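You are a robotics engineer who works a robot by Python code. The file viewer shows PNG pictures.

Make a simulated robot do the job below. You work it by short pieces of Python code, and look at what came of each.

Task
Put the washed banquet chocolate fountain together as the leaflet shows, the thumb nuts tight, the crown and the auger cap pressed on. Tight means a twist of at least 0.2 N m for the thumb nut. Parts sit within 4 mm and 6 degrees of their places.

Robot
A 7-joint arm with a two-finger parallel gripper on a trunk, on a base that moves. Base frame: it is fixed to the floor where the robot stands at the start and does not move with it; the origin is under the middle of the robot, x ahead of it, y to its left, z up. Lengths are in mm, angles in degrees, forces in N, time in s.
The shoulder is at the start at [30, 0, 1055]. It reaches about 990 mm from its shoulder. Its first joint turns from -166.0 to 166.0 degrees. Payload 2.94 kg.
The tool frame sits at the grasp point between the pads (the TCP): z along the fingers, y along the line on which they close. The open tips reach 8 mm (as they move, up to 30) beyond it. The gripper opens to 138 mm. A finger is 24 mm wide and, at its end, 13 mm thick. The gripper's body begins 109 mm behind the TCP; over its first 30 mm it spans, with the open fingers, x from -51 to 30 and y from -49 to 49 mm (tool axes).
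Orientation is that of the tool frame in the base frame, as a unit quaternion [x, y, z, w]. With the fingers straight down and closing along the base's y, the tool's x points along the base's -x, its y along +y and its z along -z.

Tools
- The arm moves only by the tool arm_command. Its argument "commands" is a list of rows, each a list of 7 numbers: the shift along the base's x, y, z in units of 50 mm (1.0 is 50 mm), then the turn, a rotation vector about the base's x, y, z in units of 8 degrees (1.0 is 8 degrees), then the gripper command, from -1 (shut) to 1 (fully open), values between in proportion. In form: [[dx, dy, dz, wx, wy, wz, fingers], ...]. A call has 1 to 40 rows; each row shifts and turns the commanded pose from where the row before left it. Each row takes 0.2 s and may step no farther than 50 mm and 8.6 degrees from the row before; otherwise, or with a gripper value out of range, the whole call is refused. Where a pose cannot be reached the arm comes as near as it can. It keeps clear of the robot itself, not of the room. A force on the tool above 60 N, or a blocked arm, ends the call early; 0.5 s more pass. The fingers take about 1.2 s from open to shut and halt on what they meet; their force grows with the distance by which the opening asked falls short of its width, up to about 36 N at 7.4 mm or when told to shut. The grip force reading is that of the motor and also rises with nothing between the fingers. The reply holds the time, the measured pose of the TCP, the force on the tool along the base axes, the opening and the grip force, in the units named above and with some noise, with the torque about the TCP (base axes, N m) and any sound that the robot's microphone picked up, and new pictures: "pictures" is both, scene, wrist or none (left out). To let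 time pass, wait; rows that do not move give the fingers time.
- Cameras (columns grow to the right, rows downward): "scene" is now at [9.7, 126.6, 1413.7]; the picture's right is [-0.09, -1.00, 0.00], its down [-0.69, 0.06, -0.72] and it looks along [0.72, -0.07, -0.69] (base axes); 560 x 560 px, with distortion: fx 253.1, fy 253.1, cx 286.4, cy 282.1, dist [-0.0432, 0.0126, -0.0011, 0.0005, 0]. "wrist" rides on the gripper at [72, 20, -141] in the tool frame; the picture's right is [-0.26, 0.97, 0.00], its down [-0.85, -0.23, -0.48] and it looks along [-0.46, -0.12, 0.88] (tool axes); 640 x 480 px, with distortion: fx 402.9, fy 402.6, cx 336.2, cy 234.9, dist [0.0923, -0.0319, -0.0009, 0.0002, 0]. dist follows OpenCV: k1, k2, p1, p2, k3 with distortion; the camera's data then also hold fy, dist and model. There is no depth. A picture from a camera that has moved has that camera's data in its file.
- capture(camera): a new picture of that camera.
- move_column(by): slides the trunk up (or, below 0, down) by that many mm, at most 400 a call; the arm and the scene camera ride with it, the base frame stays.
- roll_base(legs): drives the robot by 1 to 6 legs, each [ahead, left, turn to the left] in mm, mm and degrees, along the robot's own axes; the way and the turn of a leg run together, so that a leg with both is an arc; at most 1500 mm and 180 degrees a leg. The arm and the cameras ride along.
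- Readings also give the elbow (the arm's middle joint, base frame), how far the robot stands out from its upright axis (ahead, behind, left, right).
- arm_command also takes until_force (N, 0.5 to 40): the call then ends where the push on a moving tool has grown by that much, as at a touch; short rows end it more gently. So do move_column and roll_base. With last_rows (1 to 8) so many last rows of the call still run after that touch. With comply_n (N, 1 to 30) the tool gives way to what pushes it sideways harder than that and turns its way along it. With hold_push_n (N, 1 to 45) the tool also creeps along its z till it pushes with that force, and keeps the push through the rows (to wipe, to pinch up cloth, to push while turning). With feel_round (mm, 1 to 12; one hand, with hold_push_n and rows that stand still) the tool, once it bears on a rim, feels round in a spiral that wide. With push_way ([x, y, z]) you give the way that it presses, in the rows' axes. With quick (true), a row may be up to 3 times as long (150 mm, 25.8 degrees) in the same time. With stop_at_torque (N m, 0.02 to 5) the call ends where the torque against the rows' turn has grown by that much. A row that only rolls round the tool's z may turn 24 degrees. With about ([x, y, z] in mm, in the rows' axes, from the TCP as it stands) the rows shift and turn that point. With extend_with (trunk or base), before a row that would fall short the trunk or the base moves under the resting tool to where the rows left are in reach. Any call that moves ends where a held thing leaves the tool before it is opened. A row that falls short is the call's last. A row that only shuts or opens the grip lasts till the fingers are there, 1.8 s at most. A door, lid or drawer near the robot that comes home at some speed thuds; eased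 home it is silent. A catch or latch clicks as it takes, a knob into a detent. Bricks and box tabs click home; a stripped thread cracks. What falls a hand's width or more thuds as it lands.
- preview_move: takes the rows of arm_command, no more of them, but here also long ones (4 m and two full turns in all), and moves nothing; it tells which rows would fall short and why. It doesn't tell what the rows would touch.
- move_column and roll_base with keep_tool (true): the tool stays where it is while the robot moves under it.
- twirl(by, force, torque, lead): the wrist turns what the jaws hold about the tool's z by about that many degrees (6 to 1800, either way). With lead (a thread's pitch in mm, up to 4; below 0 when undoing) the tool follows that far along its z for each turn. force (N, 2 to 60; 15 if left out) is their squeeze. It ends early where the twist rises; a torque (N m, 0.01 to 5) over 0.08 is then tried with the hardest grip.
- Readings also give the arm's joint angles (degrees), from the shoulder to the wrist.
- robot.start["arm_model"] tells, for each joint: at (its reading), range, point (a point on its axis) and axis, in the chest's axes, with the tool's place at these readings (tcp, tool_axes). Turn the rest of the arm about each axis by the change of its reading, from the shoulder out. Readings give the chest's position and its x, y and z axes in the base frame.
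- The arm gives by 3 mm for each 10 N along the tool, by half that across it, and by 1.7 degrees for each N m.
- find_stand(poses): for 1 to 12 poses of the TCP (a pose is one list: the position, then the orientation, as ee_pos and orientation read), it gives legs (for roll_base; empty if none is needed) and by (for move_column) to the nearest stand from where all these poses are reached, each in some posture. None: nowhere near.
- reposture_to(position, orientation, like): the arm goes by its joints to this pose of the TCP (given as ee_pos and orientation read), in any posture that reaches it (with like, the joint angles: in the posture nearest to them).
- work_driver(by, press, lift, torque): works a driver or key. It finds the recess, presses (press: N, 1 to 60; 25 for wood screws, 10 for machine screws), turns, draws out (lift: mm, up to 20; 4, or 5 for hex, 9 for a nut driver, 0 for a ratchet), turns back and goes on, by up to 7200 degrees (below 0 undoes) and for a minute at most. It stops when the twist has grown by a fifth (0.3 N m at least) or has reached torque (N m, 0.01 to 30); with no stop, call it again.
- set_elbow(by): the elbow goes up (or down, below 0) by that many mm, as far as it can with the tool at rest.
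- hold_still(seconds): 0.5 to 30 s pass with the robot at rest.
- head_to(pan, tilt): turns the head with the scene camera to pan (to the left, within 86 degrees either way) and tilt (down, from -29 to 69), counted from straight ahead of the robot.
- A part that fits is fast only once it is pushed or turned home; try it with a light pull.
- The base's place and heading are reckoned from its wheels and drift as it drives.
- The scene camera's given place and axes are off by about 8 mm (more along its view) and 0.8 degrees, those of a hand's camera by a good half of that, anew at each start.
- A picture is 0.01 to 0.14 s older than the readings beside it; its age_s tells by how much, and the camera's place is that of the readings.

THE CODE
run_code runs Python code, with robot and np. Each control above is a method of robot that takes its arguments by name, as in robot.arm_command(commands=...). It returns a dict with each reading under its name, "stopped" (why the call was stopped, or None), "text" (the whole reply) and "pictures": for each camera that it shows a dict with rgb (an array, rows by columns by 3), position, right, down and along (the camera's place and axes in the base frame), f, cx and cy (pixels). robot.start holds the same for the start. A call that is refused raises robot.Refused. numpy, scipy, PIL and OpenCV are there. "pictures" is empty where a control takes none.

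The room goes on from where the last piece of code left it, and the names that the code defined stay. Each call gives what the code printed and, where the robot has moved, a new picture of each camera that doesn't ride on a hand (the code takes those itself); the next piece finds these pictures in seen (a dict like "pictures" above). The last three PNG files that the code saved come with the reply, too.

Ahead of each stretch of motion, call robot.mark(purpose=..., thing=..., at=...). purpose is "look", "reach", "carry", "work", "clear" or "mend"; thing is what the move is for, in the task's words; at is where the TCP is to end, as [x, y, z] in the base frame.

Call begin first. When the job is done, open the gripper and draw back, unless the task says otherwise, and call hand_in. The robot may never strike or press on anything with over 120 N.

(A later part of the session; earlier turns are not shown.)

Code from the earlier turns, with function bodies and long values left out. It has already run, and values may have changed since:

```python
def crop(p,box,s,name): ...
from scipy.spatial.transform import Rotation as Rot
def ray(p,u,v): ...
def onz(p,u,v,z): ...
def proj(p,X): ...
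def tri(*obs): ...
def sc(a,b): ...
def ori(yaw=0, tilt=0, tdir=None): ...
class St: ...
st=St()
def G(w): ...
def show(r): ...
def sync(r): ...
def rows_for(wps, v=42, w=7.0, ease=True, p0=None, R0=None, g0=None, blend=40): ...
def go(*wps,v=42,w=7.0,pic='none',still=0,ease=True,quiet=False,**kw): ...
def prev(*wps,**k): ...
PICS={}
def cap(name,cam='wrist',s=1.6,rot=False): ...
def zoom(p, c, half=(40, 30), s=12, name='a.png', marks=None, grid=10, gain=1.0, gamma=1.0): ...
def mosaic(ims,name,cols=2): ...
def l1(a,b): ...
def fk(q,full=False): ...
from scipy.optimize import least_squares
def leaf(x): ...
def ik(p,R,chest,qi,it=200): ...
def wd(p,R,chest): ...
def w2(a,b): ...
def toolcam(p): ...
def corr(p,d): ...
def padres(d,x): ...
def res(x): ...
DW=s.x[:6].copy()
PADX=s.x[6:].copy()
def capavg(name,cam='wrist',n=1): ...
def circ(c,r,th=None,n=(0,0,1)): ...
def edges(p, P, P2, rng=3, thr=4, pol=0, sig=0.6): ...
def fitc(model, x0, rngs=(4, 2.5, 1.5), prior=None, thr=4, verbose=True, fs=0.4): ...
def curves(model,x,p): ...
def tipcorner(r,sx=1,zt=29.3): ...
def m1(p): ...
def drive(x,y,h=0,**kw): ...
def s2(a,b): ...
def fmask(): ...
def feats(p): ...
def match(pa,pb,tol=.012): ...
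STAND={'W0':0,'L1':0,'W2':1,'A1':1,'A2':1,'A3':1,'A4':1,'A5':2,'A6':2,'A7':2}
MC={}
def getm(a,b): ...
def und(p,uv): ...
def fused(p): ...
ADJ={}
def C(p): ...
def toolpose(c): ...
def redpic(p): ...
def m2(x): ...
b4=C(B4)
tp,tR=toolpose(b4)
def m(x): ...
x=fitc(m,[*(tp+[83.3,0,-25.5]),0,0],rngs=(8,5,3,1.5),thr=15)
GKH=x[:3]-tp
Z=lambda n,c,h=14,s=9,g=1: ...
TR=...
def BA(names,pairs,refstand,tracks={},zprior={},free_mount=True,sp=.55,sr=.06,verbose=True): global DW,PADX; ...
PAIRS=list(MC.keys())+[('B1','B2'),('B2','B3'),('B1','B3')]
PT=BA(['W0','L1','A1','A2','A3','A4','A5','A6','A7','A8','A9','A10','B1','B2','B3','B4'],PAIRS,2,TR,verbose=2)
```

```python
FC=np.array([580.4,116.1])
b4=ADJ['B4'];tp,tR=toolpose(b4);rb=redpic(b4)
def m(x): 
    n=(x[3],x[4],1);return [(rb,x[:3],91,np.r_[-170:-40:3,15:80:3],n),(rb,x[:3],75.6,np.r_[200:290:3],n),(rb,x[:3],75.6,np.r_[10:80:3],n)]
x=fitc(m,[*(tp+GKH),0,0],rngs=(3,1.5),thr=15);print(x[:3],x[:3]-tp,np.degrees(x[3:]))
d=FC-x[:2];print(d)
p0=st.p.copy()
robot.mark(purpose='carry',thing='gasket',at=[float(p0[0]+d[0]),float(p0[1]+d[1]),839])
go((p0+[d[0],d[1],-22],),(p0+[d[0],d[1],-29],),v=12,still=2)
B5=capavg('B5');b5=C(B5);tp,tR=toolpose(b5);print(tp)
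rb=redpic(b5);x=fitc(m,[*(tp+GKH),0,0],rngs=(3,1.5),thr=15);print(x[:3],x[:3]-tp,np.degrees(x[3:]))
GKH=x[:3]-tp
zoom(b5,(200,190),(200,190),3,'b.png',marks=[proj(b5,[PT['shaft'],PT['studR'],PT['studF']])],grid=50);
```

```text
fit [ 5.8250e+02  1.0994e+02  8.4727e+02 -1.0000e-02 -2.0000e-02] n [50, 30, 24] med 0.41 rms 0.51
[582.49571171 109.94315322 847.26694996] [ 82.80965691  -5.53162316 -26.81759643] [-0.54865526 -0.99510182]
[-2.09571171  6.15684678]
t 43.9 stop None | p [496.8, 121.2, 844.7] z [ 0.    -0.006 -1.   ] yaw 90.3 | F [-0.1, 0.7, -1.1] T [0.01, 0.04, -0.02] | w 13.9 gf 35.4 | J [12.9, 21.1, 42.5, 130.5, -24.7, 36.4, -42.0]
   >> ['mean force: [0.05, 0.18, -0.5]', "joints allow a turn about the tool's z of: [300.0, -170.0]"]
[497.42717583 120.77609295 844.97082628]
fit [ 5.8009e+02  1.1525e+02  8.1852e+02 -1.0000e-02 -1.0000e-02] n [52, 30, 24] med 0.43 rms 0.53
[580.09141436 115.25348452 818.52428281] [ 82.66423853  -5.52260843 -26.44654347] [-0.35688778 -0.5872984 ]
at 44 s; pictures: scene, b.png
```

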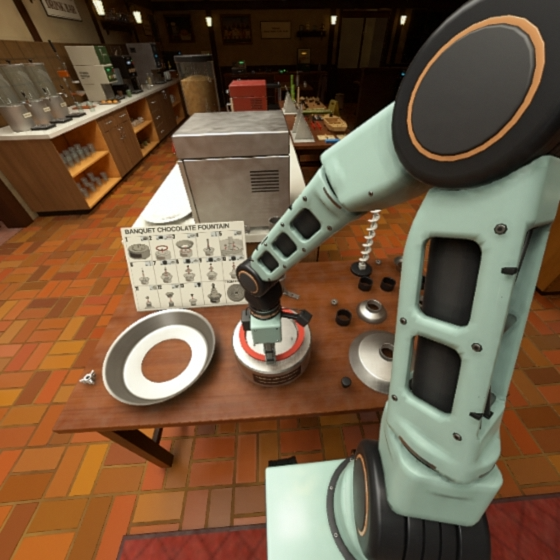

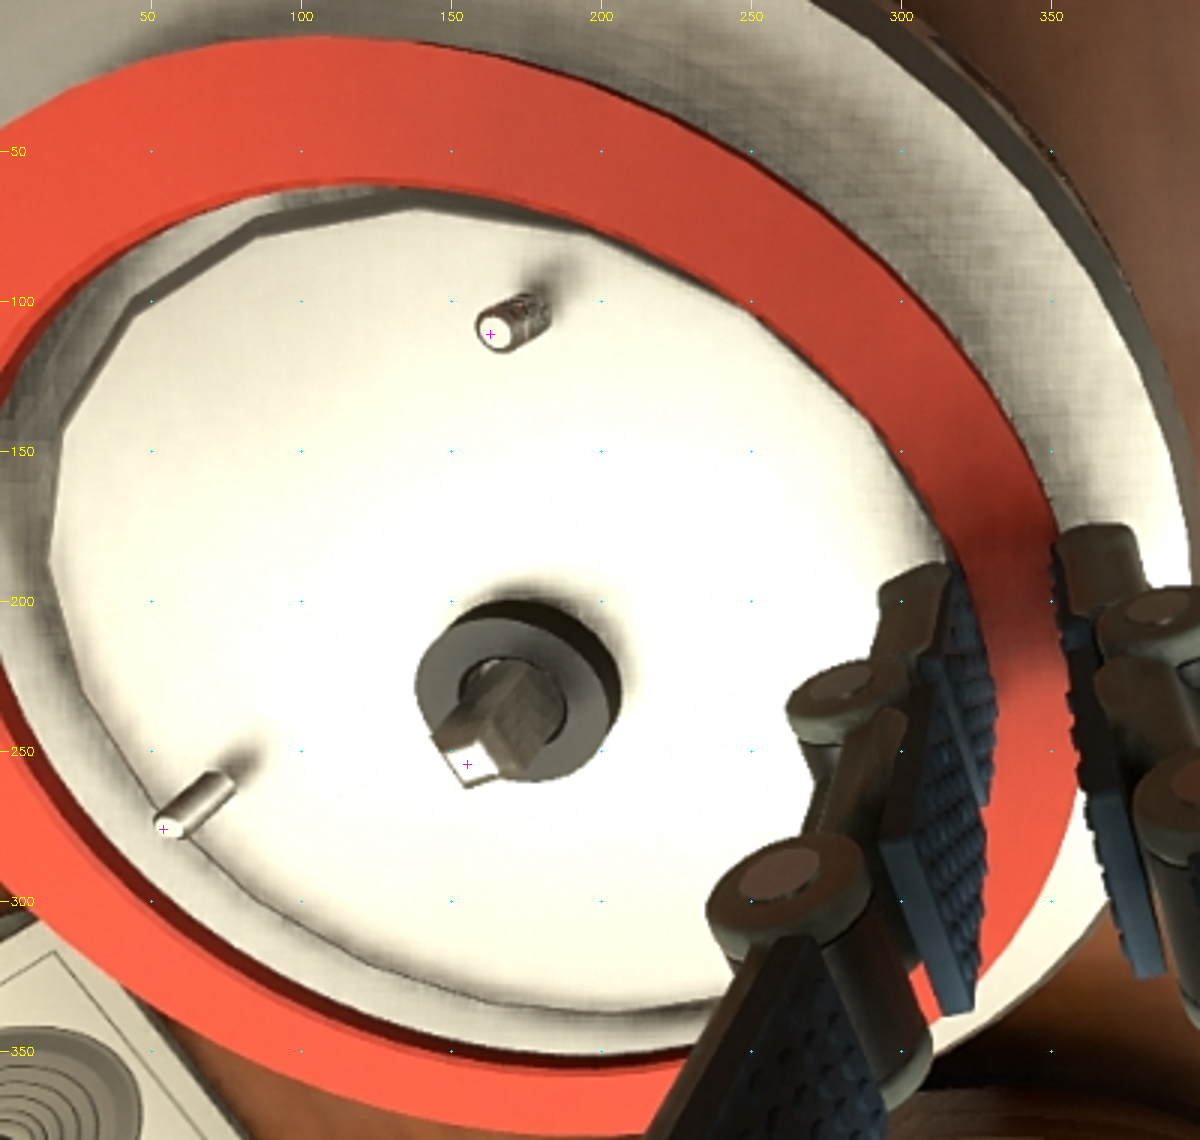

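```python
p0=st.p.copy()
r=go((p0+[-0.3,0.7,-2],),(p0+[-0.3,0.7,-10],),v=2,ease=False,until_force=3)
B6=capavg('B6')
if 835<r['ee_pos'][2]<840.5:
    robot.mark(purpose='clear',thing='gasket',at=[497,121,900])
    go((st.p+[0,0,0.5],None,22),ease=False,still=2)
    go((st.p+[0,0,45],None,30),v=22,still=1)
B7=capavg('B7')
mosaic([B6['rgb'],B7['rgb']],'w.png')
```

```text
t 45.9 stop stopped in row 6: the force on the tool changed by as much as was asked; the commanded pose now lies on the row's line, as far along as the tool got | p [494.8, 120.6, 836.2] z [ 0.    -0.006 -1.   ] yaw 90.3 | F [-0.9, -0.5, -0.1] T [0.0, 0.03, 0.0] | w 13.9 gf 36.1 | J [11.6, 22.1, 41.3, 130.9, -26.2, 35.1, -40.5]
   >> ["joints allow a turn about the tool's z of: [300.0, -170.0]", "stopped in row 6: the force on the tool changed by as much as was asked; the commanded pose now lies on the row's line, as far along as the tool got"]
t 46.9 stop None | p [495.9, 121.9, 837.3] z [ 0.    -0.003 -1.   ] yaw 90.5 | F [-0.7, 0.7, 1.8] T [0.04, -0.01, 0.0] | w 21.6 gf 0.1 | J [11.8, 22.0, 41.4, 130.9, -26.0, 35.1, -40.7]
   >> ['mean force: [-0.74, 0.73, 1.52]', "joints allow a turn about the tool's z of: [300.0, -170.0]"]
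t 48.0 stop None | p [494.3, 122.0, 879.7] z [ 0.003 -0.003 -1.   ] yaw 90.3 | F [-0.4, 0.3, 0.2] T [0.03, -0.03, 0.01] | w 29.8 gf 0.0 | J [17.2, 15.5, 46.9, 129.3, -17.7, 41.2, -48.0]
   >> ["joints allow a turn about the tool's z of: [240.0, -170.0]"]
at 48 s; pictures: scene, w.png
```

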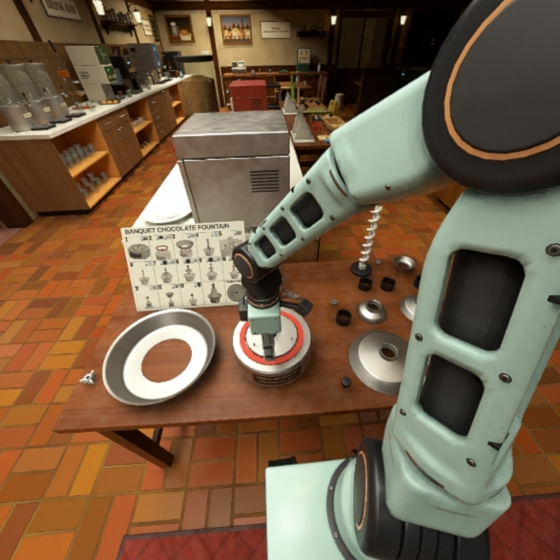

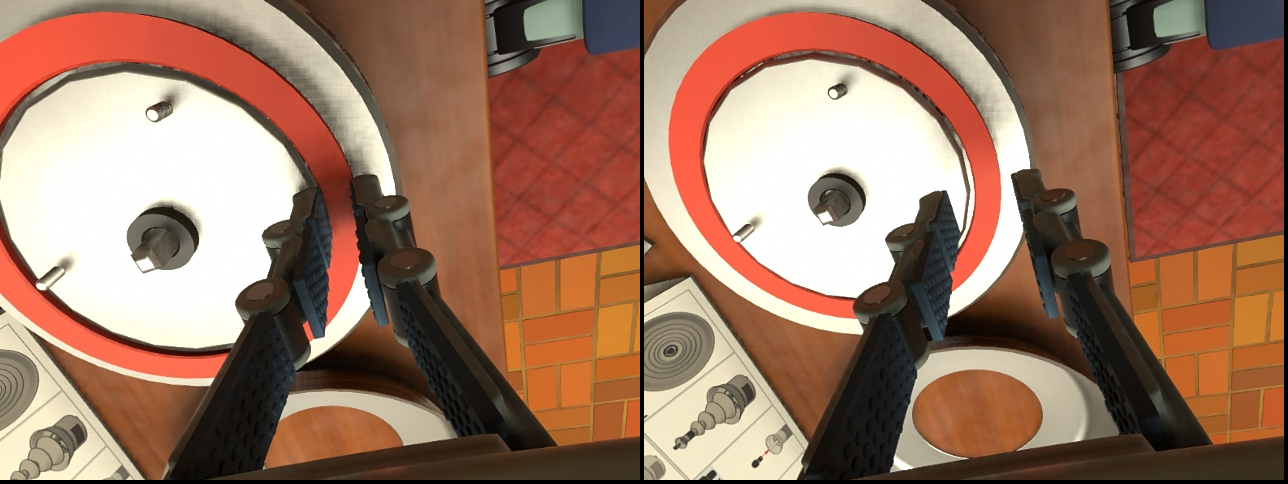

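```python
b7=C(B7);rb=redpic(b7)
def m(x): 
    n=(x[3],x[4],1);return [(rb,x[:3],91,np.r_[-180:80:3],n),(rb,x[:3],75.6,np.r_[180:290:3],n)]
x=fitc(m,[580.4,116.1,804,0,0],rngs=(5,3,1.5),thr=15);print(np.degrees(x[3:]))
w0,a4=ADJ['W0'],ADJ['A4']
def mh(x): return [(w0,[x[0],x[1],x[3]],x[2],np.r_[0:60:4,150:360:4]),(a4,[x[0],x[1],x[3]],x[2],np.r_[-20:90:4]),(b7,[x[0],x[1],x[3]],x[2],np.r_[0:360:4])]
xh=fitc(mh,[582,452,76,702],rngs=(12,8,4,2))
def mr(x): return [(w0,[x[0],x[1],x[3]],x[2],np.r_[-170:40:4]),(a4,[x[0],x[1],x[3]],x[2],np.r_[-10:90:4])]
xr=fitc(mr,[xh[0],xh[1],165,760],rngs=(12,8,4,2),prior=lambda x:(x[:2]-xh[:2])*3)
cs=lambda p:[proj(p,circ([xh[0],xh[1],xh[3]],xh[2])),proj(p,circ([xr[0],xr[1],xr[3]],xr[2])),proj(p,circ([xh[0],xh[1],702],130))]
zoom(a4,(120,130),(120,130),5,'a.png',marks=cs(a4),grid=20);zoom(w0,(500,235),(130,110),5,'b.png',marks=cs(w0),grid=20);
zoom(b7,(340,400),(140,80),5,'c.png',marks=cs(b7),grid=20,gamma=.7);
```

```text
fit [ 5.7859e+02  1.1663e+02  8.0314e+02 -1.0000e-02 -0.0000e+00] n [84, 37] med 0.25 rms 0.41
[-0.6251676  -0.10046672]
fit [586.05 448.92  76.35 700.69] n [68, 22, 82] med 0.27 rms 0.53
fit [585.7  448.87 160.35 755.  ] n [53, 19] med 0.1 rms 0.2
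at 48 s; pictures: a.png, b.png, c.png
```

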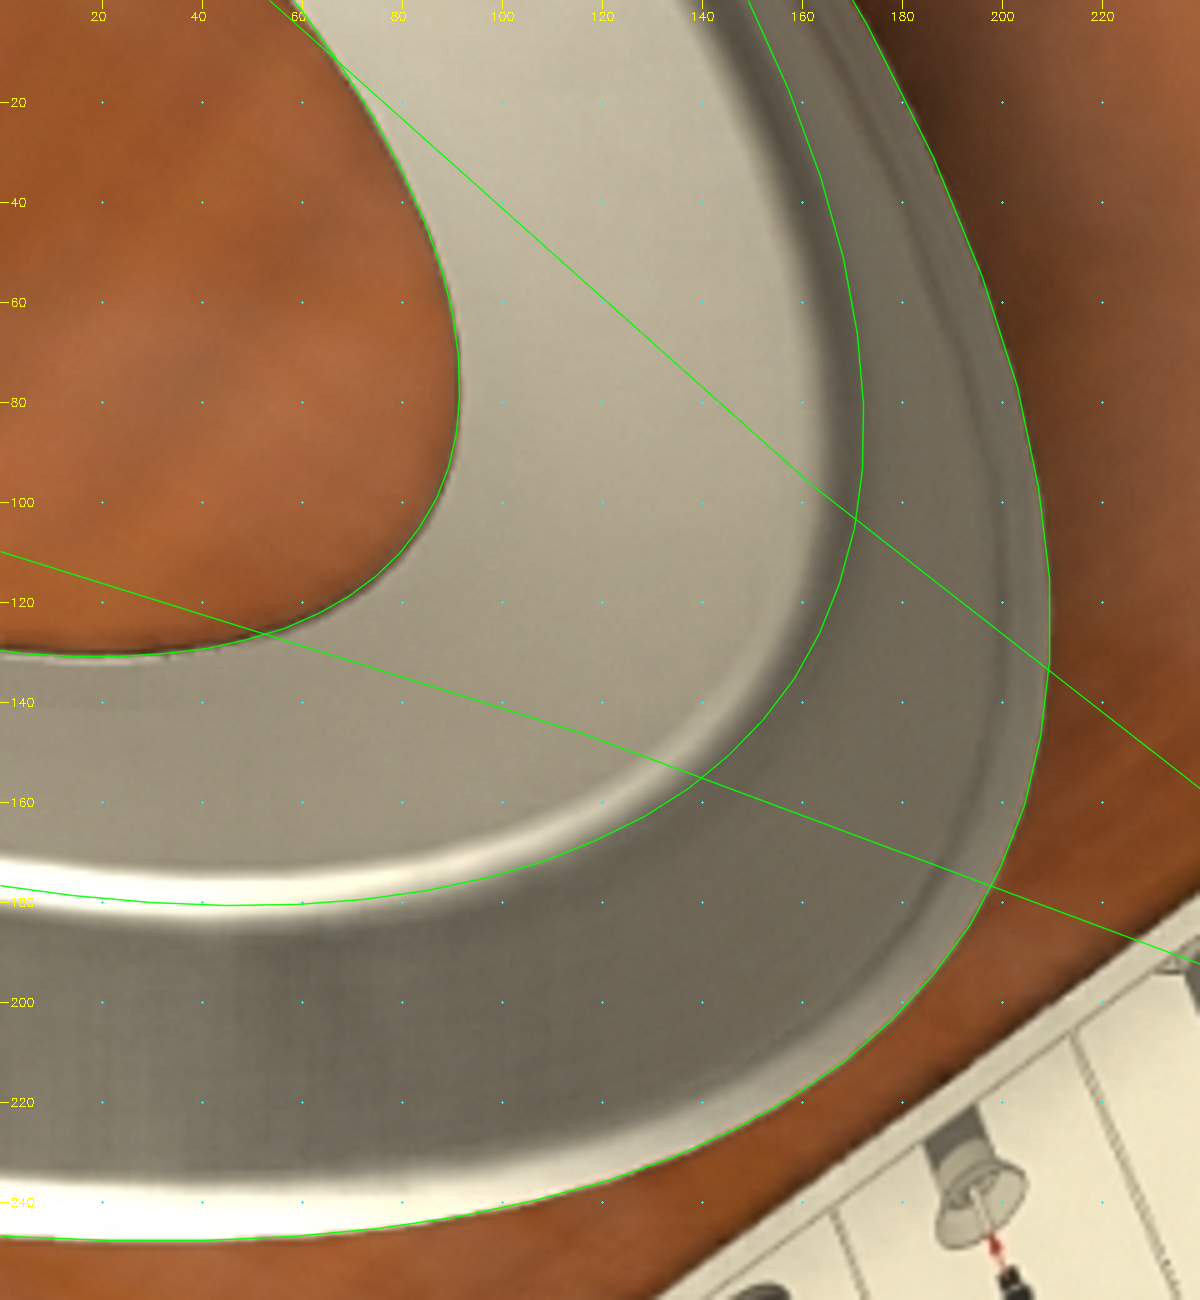

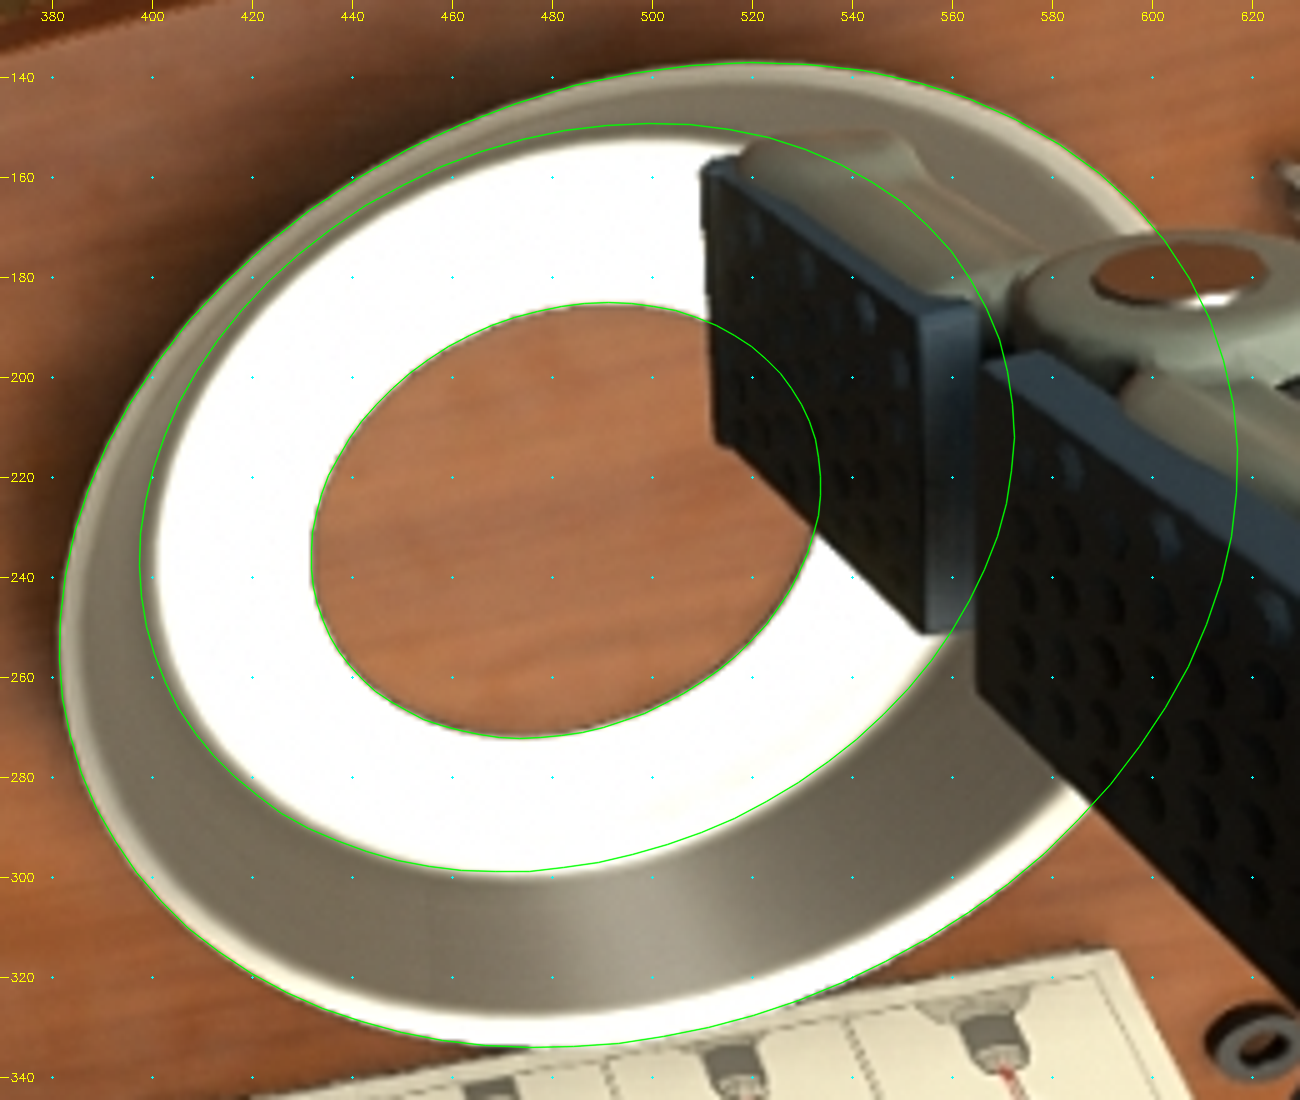

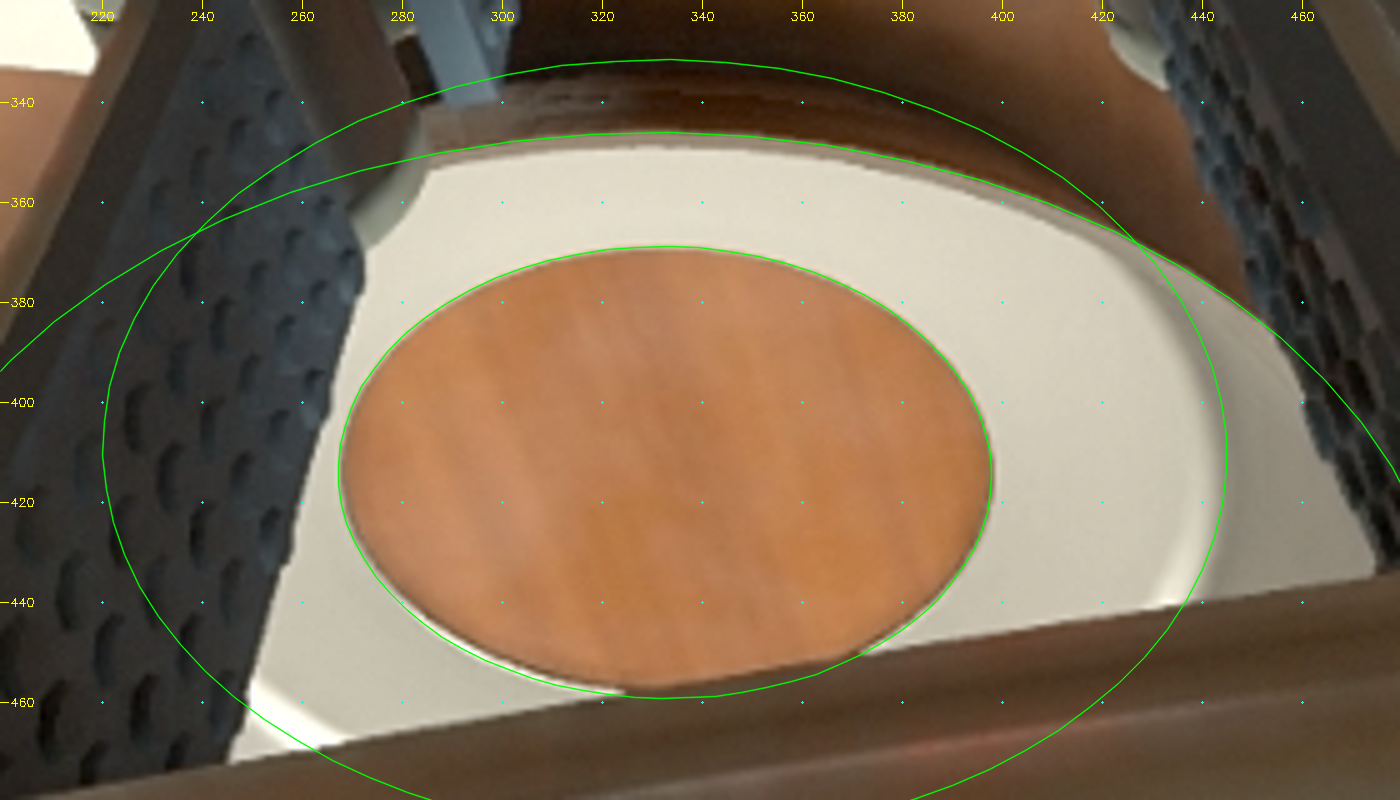

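```python
BC=np.array([585.9,448.9])
def ml(x): return [(w0,[*BC,x[1]],x[0],np.r_[-170:40:4]),(a4,[*BC,x[1]],x[0],np.r_[-10:90:4])]
xl=fitc(ml,[153,750],rngs=(4,3,2))
xf=fitc(ml,[126,703],rngs=(5,4,3))
print('slope',np.degrees(np.arctan2(xl[0]-xf[0],xl[1]-xf[1])))
def rimpose(al,c,z,r,tilt,flip=False):
    a=np.radians(al);e=np.array([np.cos(a),np.sin(a),0])
    R=ori(al-90+(180 if flip else 0),tilt,al+180)
    return np.array([c[0],c[1],z])+r*e,R
pb,Rb=rimpose(-130,BC,749,152,29)
zb=Rb.as_matrix()[:,2];print(pb,Rb.as_matrix().round(2))
pf,Rf=rimpose(-90,FC,860,152,29)
prev(([470,250,900],ori(125,15,50)),(pb-70*zb,Rb),(pb,Rb),(pb+[0,0,150],Rb),(pf+[0,0,50],Rf),(pf,Rf))
ch=np.array(st.r['chest position'])
q=ik(pb,Rb,ch,st.r['joint angles']);print(q,ik(pf,Rf,ch,q[0]))
```

```text
fit [156.62 744.98] n [49, 10] med 0.43 rms 0.7
fit [125.46 707.52] n [53, 18] med 0.56 rms 0.72
slope 39.757251878394705
[488.19628333 332.46124465 749.        ] [[ 0.77 -0.56  0.31]
 [-0.64 -0.67  0.37]
 [ 0.   -0.48 -0.87]]
every row is in reach
(array([-79.,  42., -33., 132., -42., -26., -37.]), 0.0) (array([ -25.,   40.,  -55.,  117., -119.,  -73.,  -65.]), 0.0)
at 48 s; pictures: scene
```

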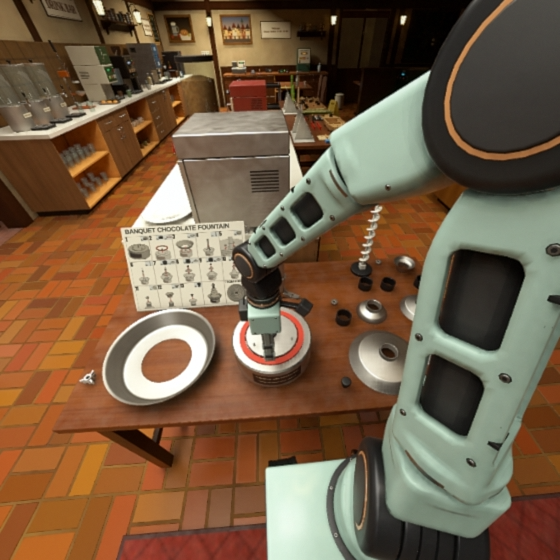

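```python
pb,Rb=rimpose(-130,BC,746,153.5,32);zb=Rb.as_matrix()[:,2]
robot.mark(purpose='reach',thing='bowl',at=pb.round(1).tolist())
go(([465,230,890],ori(122,16,50),30),(pb-62*zb,Rb,26),still=2)
D1=capavg('D1');d1=C(D1);STAND['D1']=2
print(toolpose(d1)[0],st.p)
zoom(d1,(320,240),(320,240),2,'w.png',marks=[proj(d1,circ([*BC,701],76.3)),proj(d1,circ([*BC,755],160.3,np.r_[-200:100:3])),proj(d1,circ([*BC,702],125,np.r_[-200:100:3]))],grid=0);
```

```text
t 51.7 stop None | p [464.3, 307.3, 798.0] z [ 0.34   0.41  -0.847] yaw 139.9 | F [1.3, 0.0, -0.2] T [-0.01, -0.02, 0.0] | w 26.8 gf 0.1 | J [-83.7, 32.0, -37.8, 141.3, -38.2, -26.2, -43.6]
   >> ['mean force: [0.17, -0.02, -0.22]', "joints allow a turn about the tool's z of: [360.0, -110.0]"]
[465.34152368 307.22042827 798.16307924] [466.11331861 306.14379211 798.57898196]
at 52 s; pictures: scene, w.png
```

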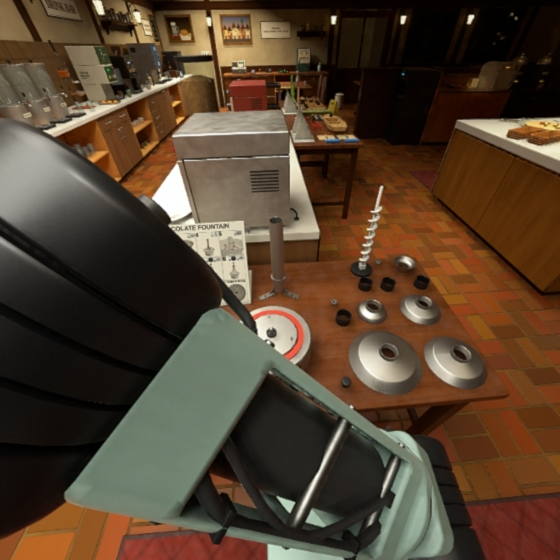

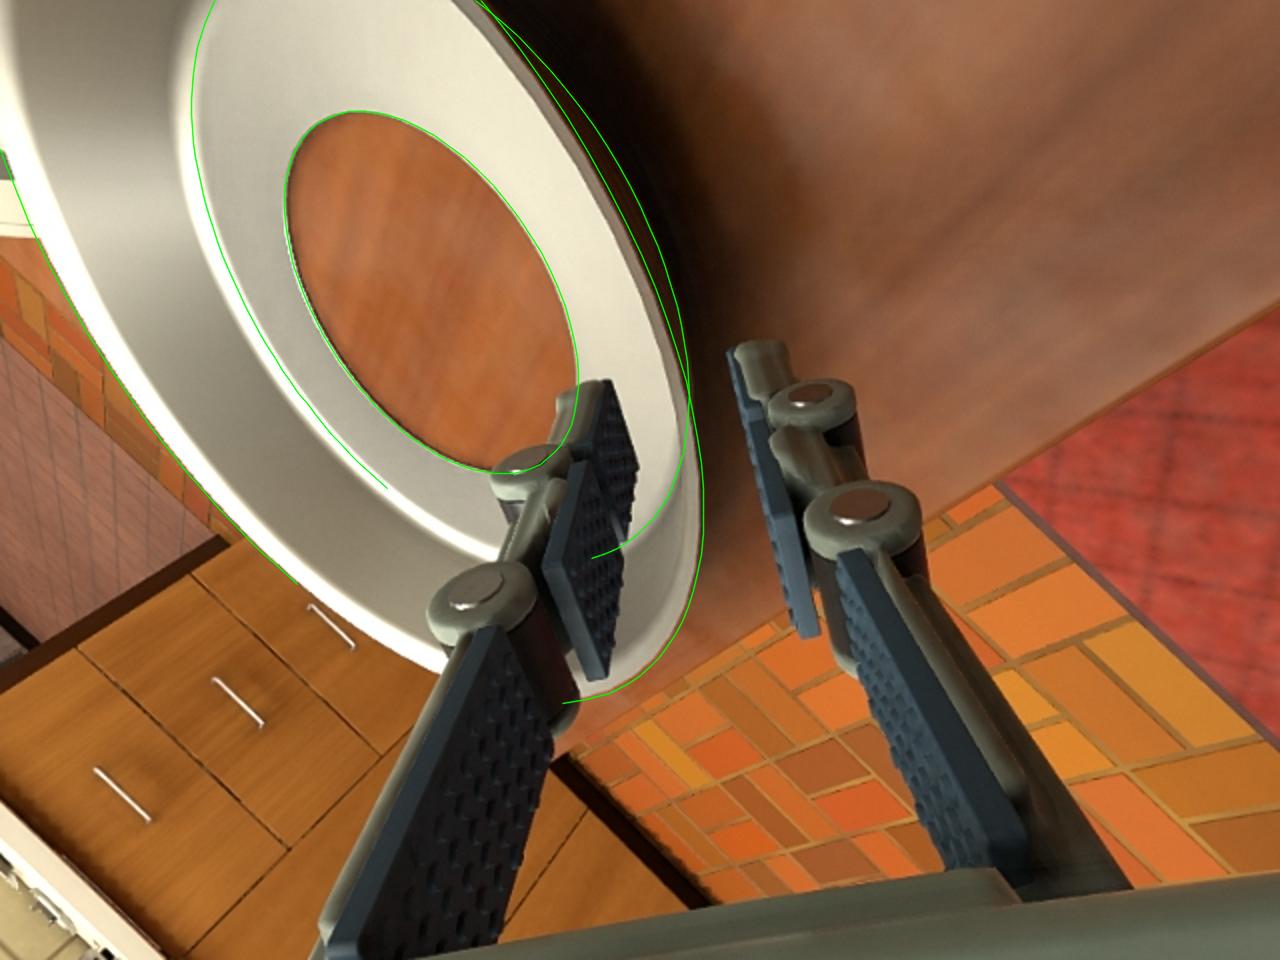

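```python
cs=[proj(d1,circ([*BC,755],160.3,np.r_[-220:60:2])),proj(d1,circ([*BC,702],128,np.r_[-220:60:2])),proj(d1,circ([*BC,749],153,np.r_[-220:60:2]))]
mosaic([zoom(d1,(320,220),(50,130),5,None,gamma=.6),zoom(d1,(320,220),(50,130),5,None,gamma=.6,marks=cs)],'a.png')
zoom(d1,(280,70),(70,70),8,'b.png',gamma=.45);
```

```text
at 52 s; pictures: a.png, b.png
```

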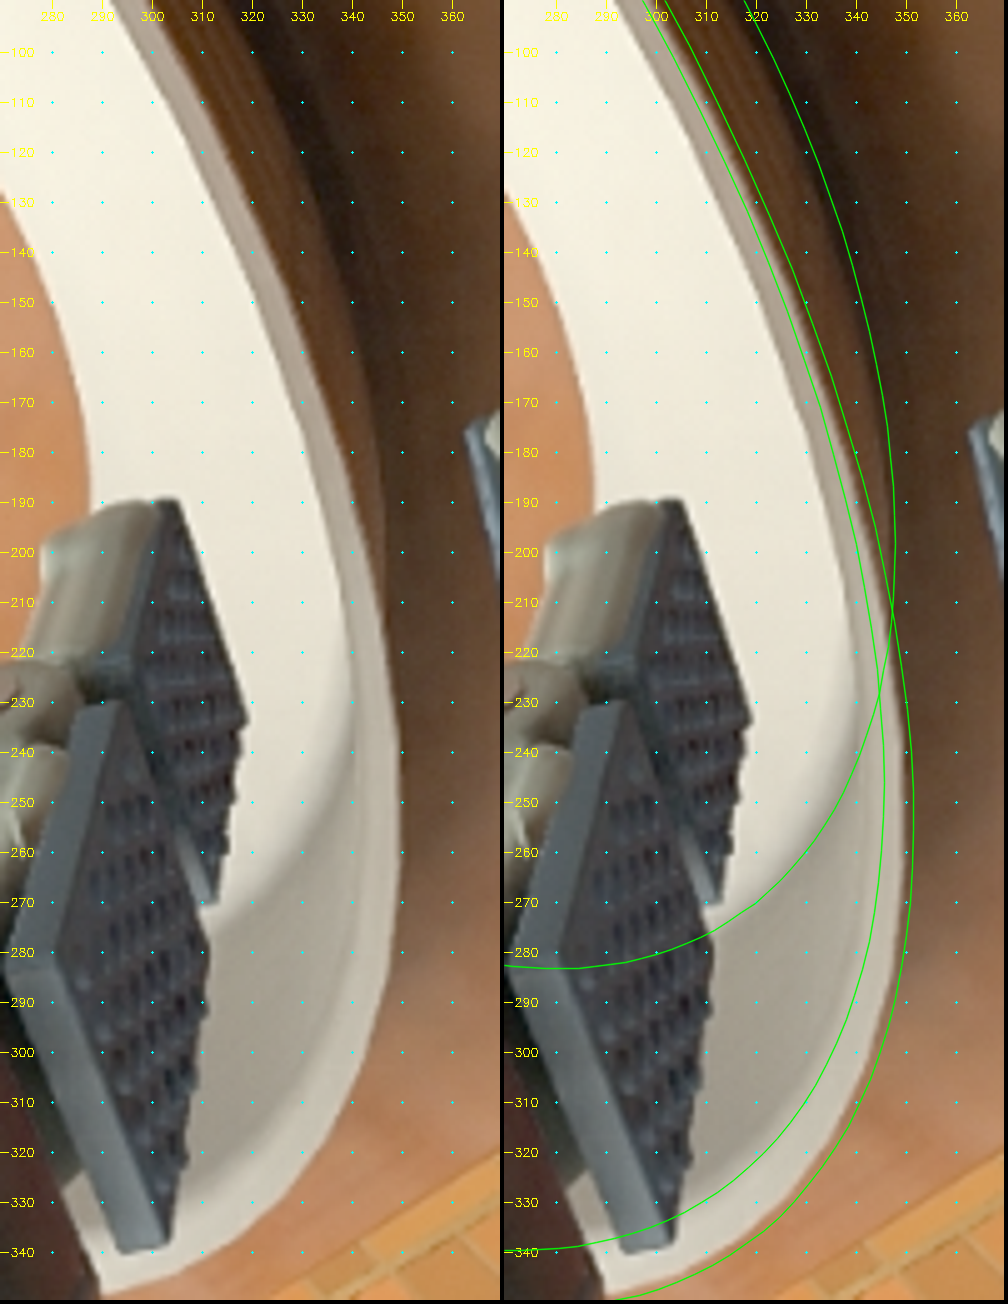

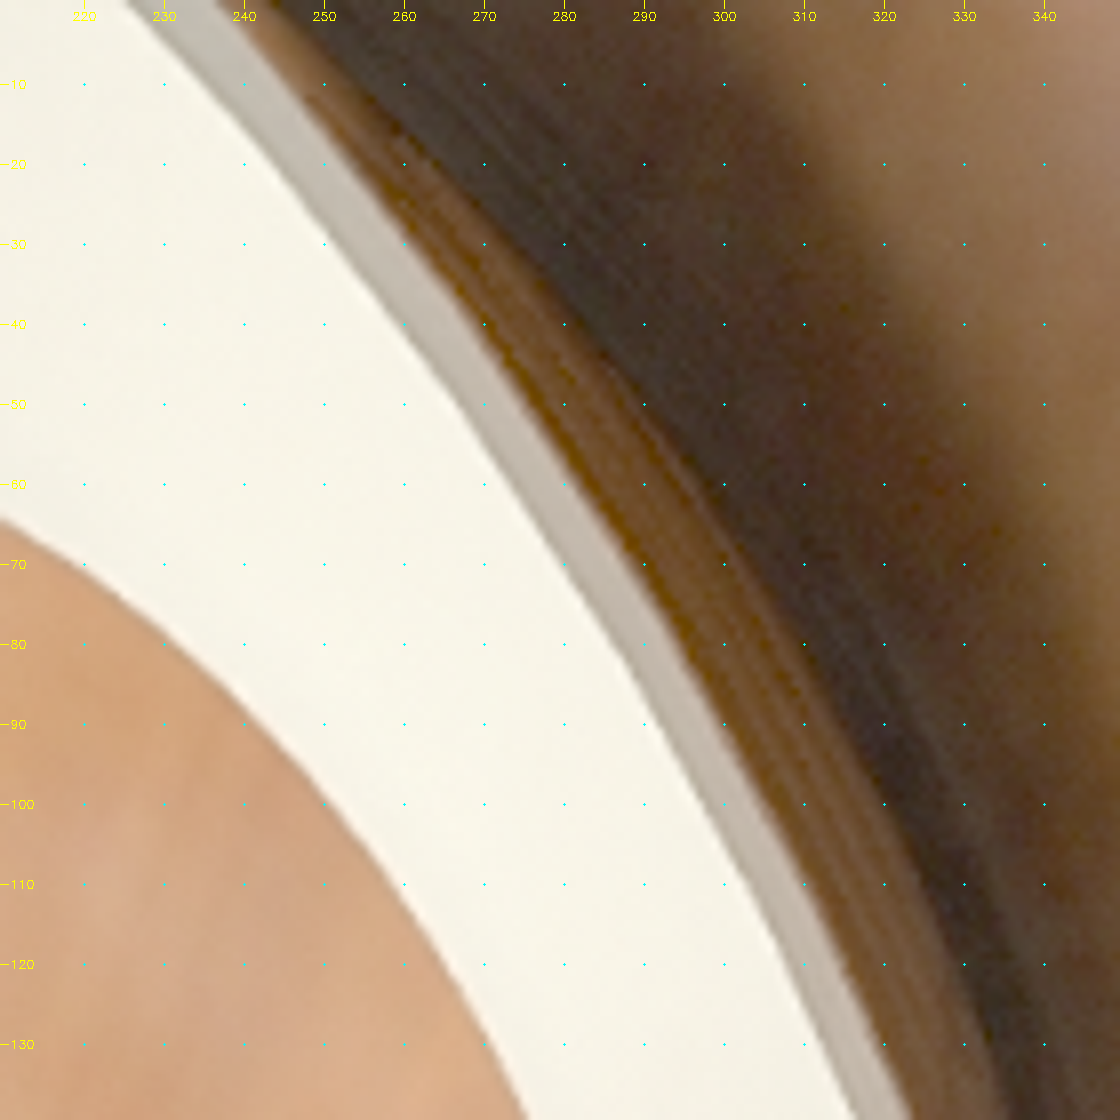

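```python
pb,Rb=rimpose(-130,BC,747.3,152.2,35)
go((pb,Rb,22),v=20,still=1)
r=go((None,None,'shut'),still=2)
D2=capavg('D2')
robot.mark(purpose='carry',thing='bowl',at=[580,-36,860])
r=go((pb+[0,0,22],),v=6,still=3)
D3=capavg('D3')
def mh(p): 
    return lambda x:[(p,x[:3],76.3,np.r_[-100:150:4],(x[3],x[4],1)),(p,np.array(x[:3])+54*np.array([x[3],x[4],1]),160,np.r_[-110:-60:3,-20:110:3],(x[3],x[4],1))]
for nm,dz in(('D1',0),('D2',0),('D3',18)):
    c=C(PICS[nm]);x=fitc(mh(c),[*BC,701+dz,0,0],rngs=(10,6,3,1.5));print(nm,np.degrees(x[3:]))
mosaic([D2['rgb'],zoom(c,(320,240),(320,240),1,None,marks=curves(mh(c),x,c),grid=0)],'w.png')
```

```text
t 53.0 stop None | p [487.7, 334.5, 747.0] z [ 0.364  0.438 -0.822] yaw 139.7 | F [1.3, -0.4, -0.3] T [0.01, 0.0, -0.01] | w 22.6 gf 0.2 | J [-81.8, 46.0, -35.5, 135.0, -30.5, -35.6, -45.0]
   >> ["joints allow a turn about the tool's z of: [360.0, -110.0]"]
t 54.1 stop None | p [487.3, 334.5, 746.6] z [ 0.353  0.428 -0.832] yaw 140.0 | F [-1.5, 1.3, 0.4] T [-0.59, 0.35, 0.05] | w 3.9 gf 33.4 | J [-81.2, 45.3, -34.9, 134.4, -32.2, -33.6, -44.2]
   >> ['mean force: [-0.12, 1.02, 0.86]', "joints allow a turn about the tool's z of: [360.0, -110.0]"]
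t 56.0 stop None | p [488.7, 332.5, 768.3] z [ 0.365  0.443 -0.819] yaw 139.6 | F [-0.5, 0.5, -4.6] T [-0.64, 0.6, 0.0] | w 3.9 gf 33.7 | J [-82.1, 41.5, -36.3, 136.3, -32.4, -32.8, -45.0]
   >> ['mean force: [0.07, 0.3, -5.59]', "joints allow a turn about the tool's z of: [360.0, -110.0]"]
fit [586.58 449.9  700.02   0.     0.  ] n [62, 37] med 0.25 rms 0.35
D1 [0.093948   0.23146083]
fit [ 5.8862e+02  4.5035e+02  7.0537e+02 -1.0000e-02 -2.0000e-02] n [63, 4] med 0.23 rms 0.51
D2 [-0.53507299 -1.39541048]
fit [ 5.8725e+02  4.4720e+02  7.2901e+02 -2.0000e-02 -1.0000e-02] n [22, 27] med 0.42 rms 0.68
D3 [-1.28419975 -0.70820591]
at 56 s; pictures: scene, w.png
```

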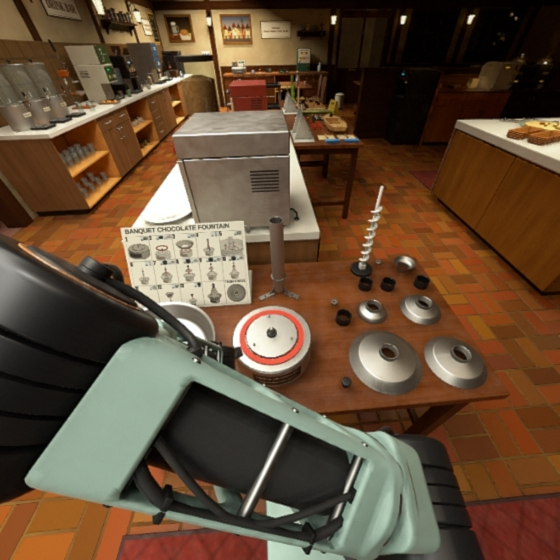

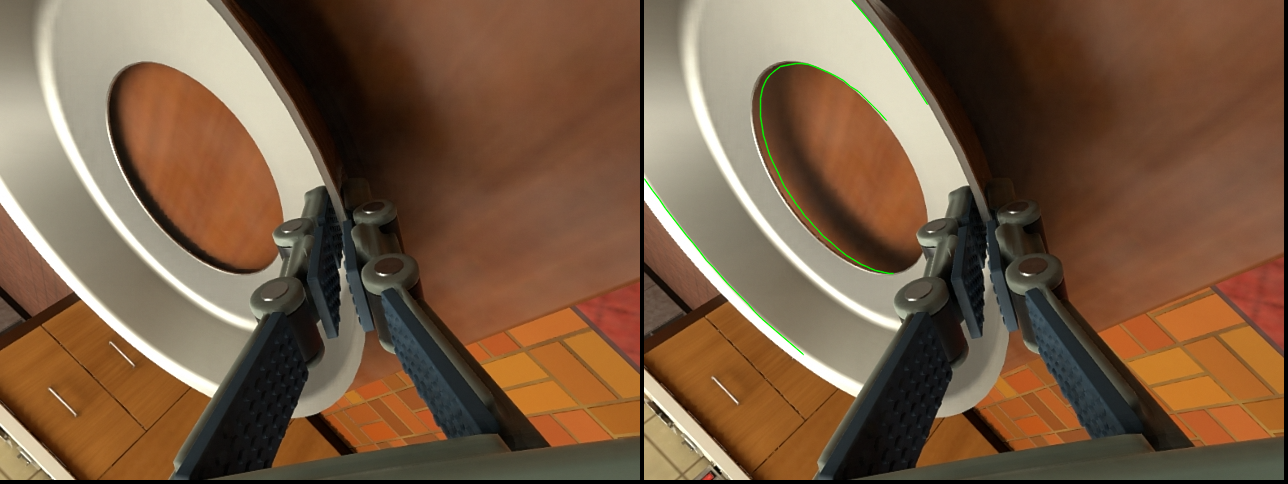

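```python
def nrm(a,b): n=np.array([a,b,1.]);return n/np.linalg.norm(n)
d1=C(D1)
THH=np.r_[-140:-10:4,100:170:4]
def mb0(x): return [(d1,[x[0],x[1],701.5],x[2],THH),(d1,[x[0],x[1],x[4]],x[3],np.r_[-175:-150:3,45:175:3])]
x=fitc(mb0,[586.3,449.5,76.3,160,755],rngs=(3,1.5));RH,RR_,HB=x[2],x[3],x[4]-701.5
def mb(p): return lambda x:[(p,x[:3],RH,THH,nrm(*x[3:5])),(p,np.array(x[:3])+HB*nrm(*x[3:5]),RR_,np.r_[-175:-160:3,50:140:3],nrm(*x[3:5]))]
d3=C(D3);x=fitc(mb(d3),[586,448,732,-.03,-.04],rngs=(6,4,2,1.5));print(np.degrees(x[3:]))
zoom(d3,(200,220),(200,220),3,'a.png',marks=curves(mb(d3),x,d3),grid=50);
tp,tR=toolpose(d3);BH=(tR.inv().apply(x[:3]-tp),tR.inv().apply(nrm(*x[3:5])));print(BH)
```

```text
fit [586.39 448.55  75.59 159.27 754.51] n [50, 43] med 0.21 rms 0.26
fit [ 5.8960e+02  4.4571e+02  7.3339e+02 -4.0000e-02 -5.0000e-02] n [51, 34] med 0.17 rms 0.25
[-2.16460964 -2.78692722]
(array([   3.76596335, -102.34911411,  115.57343856]), array([-0.00220831, -0.5230205 , -0.85231724]))
at 56 s; pictures: a.png
```

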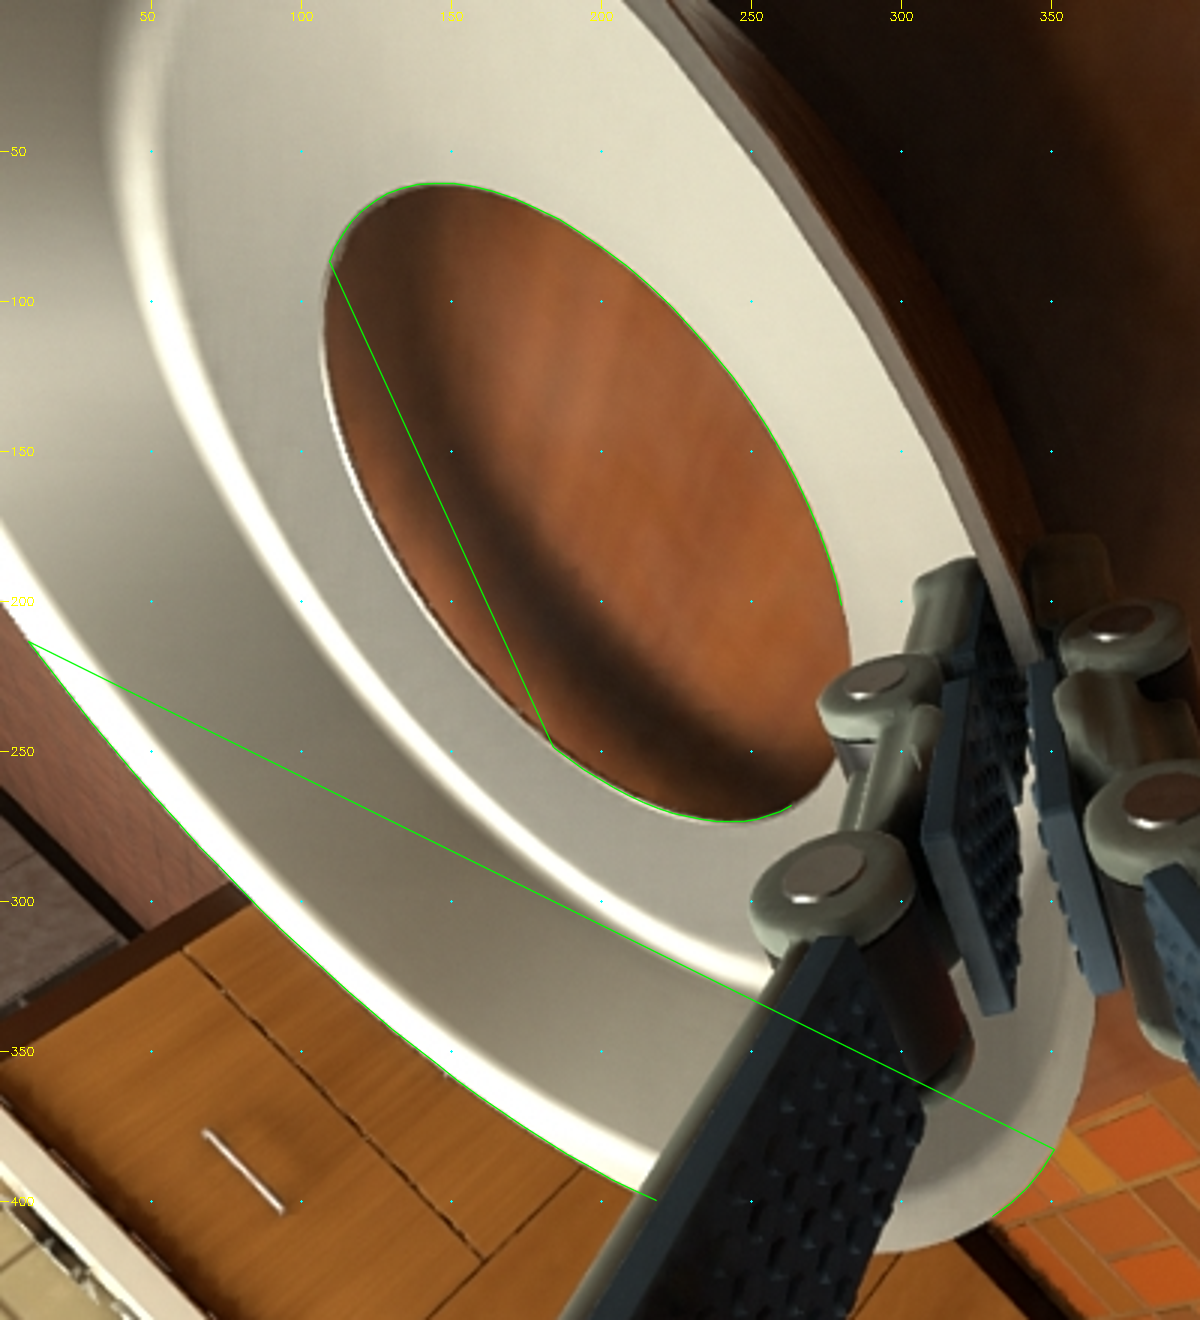

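```python
def level(R,n):
    # smallest turn of tool pose R that makes the in-hand normal n vertical
    v=R.apply(n);ax=np.cross(v,[0,0,1]);s=np.linalg.norm(ax)
    return R if s<1e-9 else Rot.from_rotvec(ax/s*np.arcsin(min(s,1)))*R
def place(H,R,c):
    R=level(R,H[1]);return np.array(c,float)-R.apply(H[0]),R
Rz=lambda a:Rot.from_euler('z',a,degrees=True)
w1=place(BH,Rb,[590,445,850]);w2_=place(BH,Rz(22)*Rb,[590,280,868]);w3=place(BH,Rz(40)*Rb,[*FC,852])
print(w1[0],w2_[0],w3[0])
prev(w1,w2_,w3,place(BH,Rz(40)*Rb,[*FC,804]))
r=go(w1,w2_,w3,v=30,w=5,still=3)
D4=capavg('D4');d4=C(D4);STAND['D4']=2
THH=np.r_[-100:30:4,140:210:4]
def mb(p): return lambda x:[(p,x[:3],RH,THH,nrm(*x[3:5])),(p,np.array(x[:3])+HB*nrm(*x[3:5]),RR_,np.r_[-135:-120:3,90:180:3],nrm(*x[3:5]))]
tp,tR=toolpose(d4);n=tR.apply(BH[1])
x=fitc(mb(d4),[*(tp+tR.apply(BH[0])),n[0]/n[2],n[1]/n[2]],rngs=(4,2,1.5));print(np.degrees(x[3:]))
BH=(tR.inv().apply(x[:3]-tp),tR.inv().apply(nrm(*x[3:5])));print(BH)
zoom(d4,(200,220),(200,220),3,'a.png',marks=curves(mb(d4),x,d4)+[proj(d4,[PT['shaft'],PT['studR'],PT['studF']])],grid=50);
```

```text
[492.25592311 334.23276399 894.9828656 ] [540.86740697 140.68283149 912.9828656 ] [576.72349991 -31.58130717 896.9828656 ]
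every row is in reach
t 61.0 stop None | p [578.0, -31.4, 894.6] z [-0.003  0.522 -0.853] yaw 179.8 | F [0.2, -0.3, -5.2] T [-0.8, 0.01, 0.04] | w 3.9 gf 34.0 | J [-9.0, 27.1, -34.8, 116.2, -131.6, -66.7, -54.3]
   >> ['mean force: [0.18, 0.11, -5.75]', "joints allow a turn about the tool's z of: [240.0, -130.0]"]
fit [5.8198e+02 1.1660e+02 8.4969e+02 1.0000e-02 0.0000e+00] n [39, 34] med 0.24 rms 0.49
[0.31610472 0.19269053]
(array([   3.45587451, -101.88625173,  116.142521  ]), array([ 0.00087167, -0.52493784, -0.85114012]))
at 61 s; pictures: scene, a.png
```

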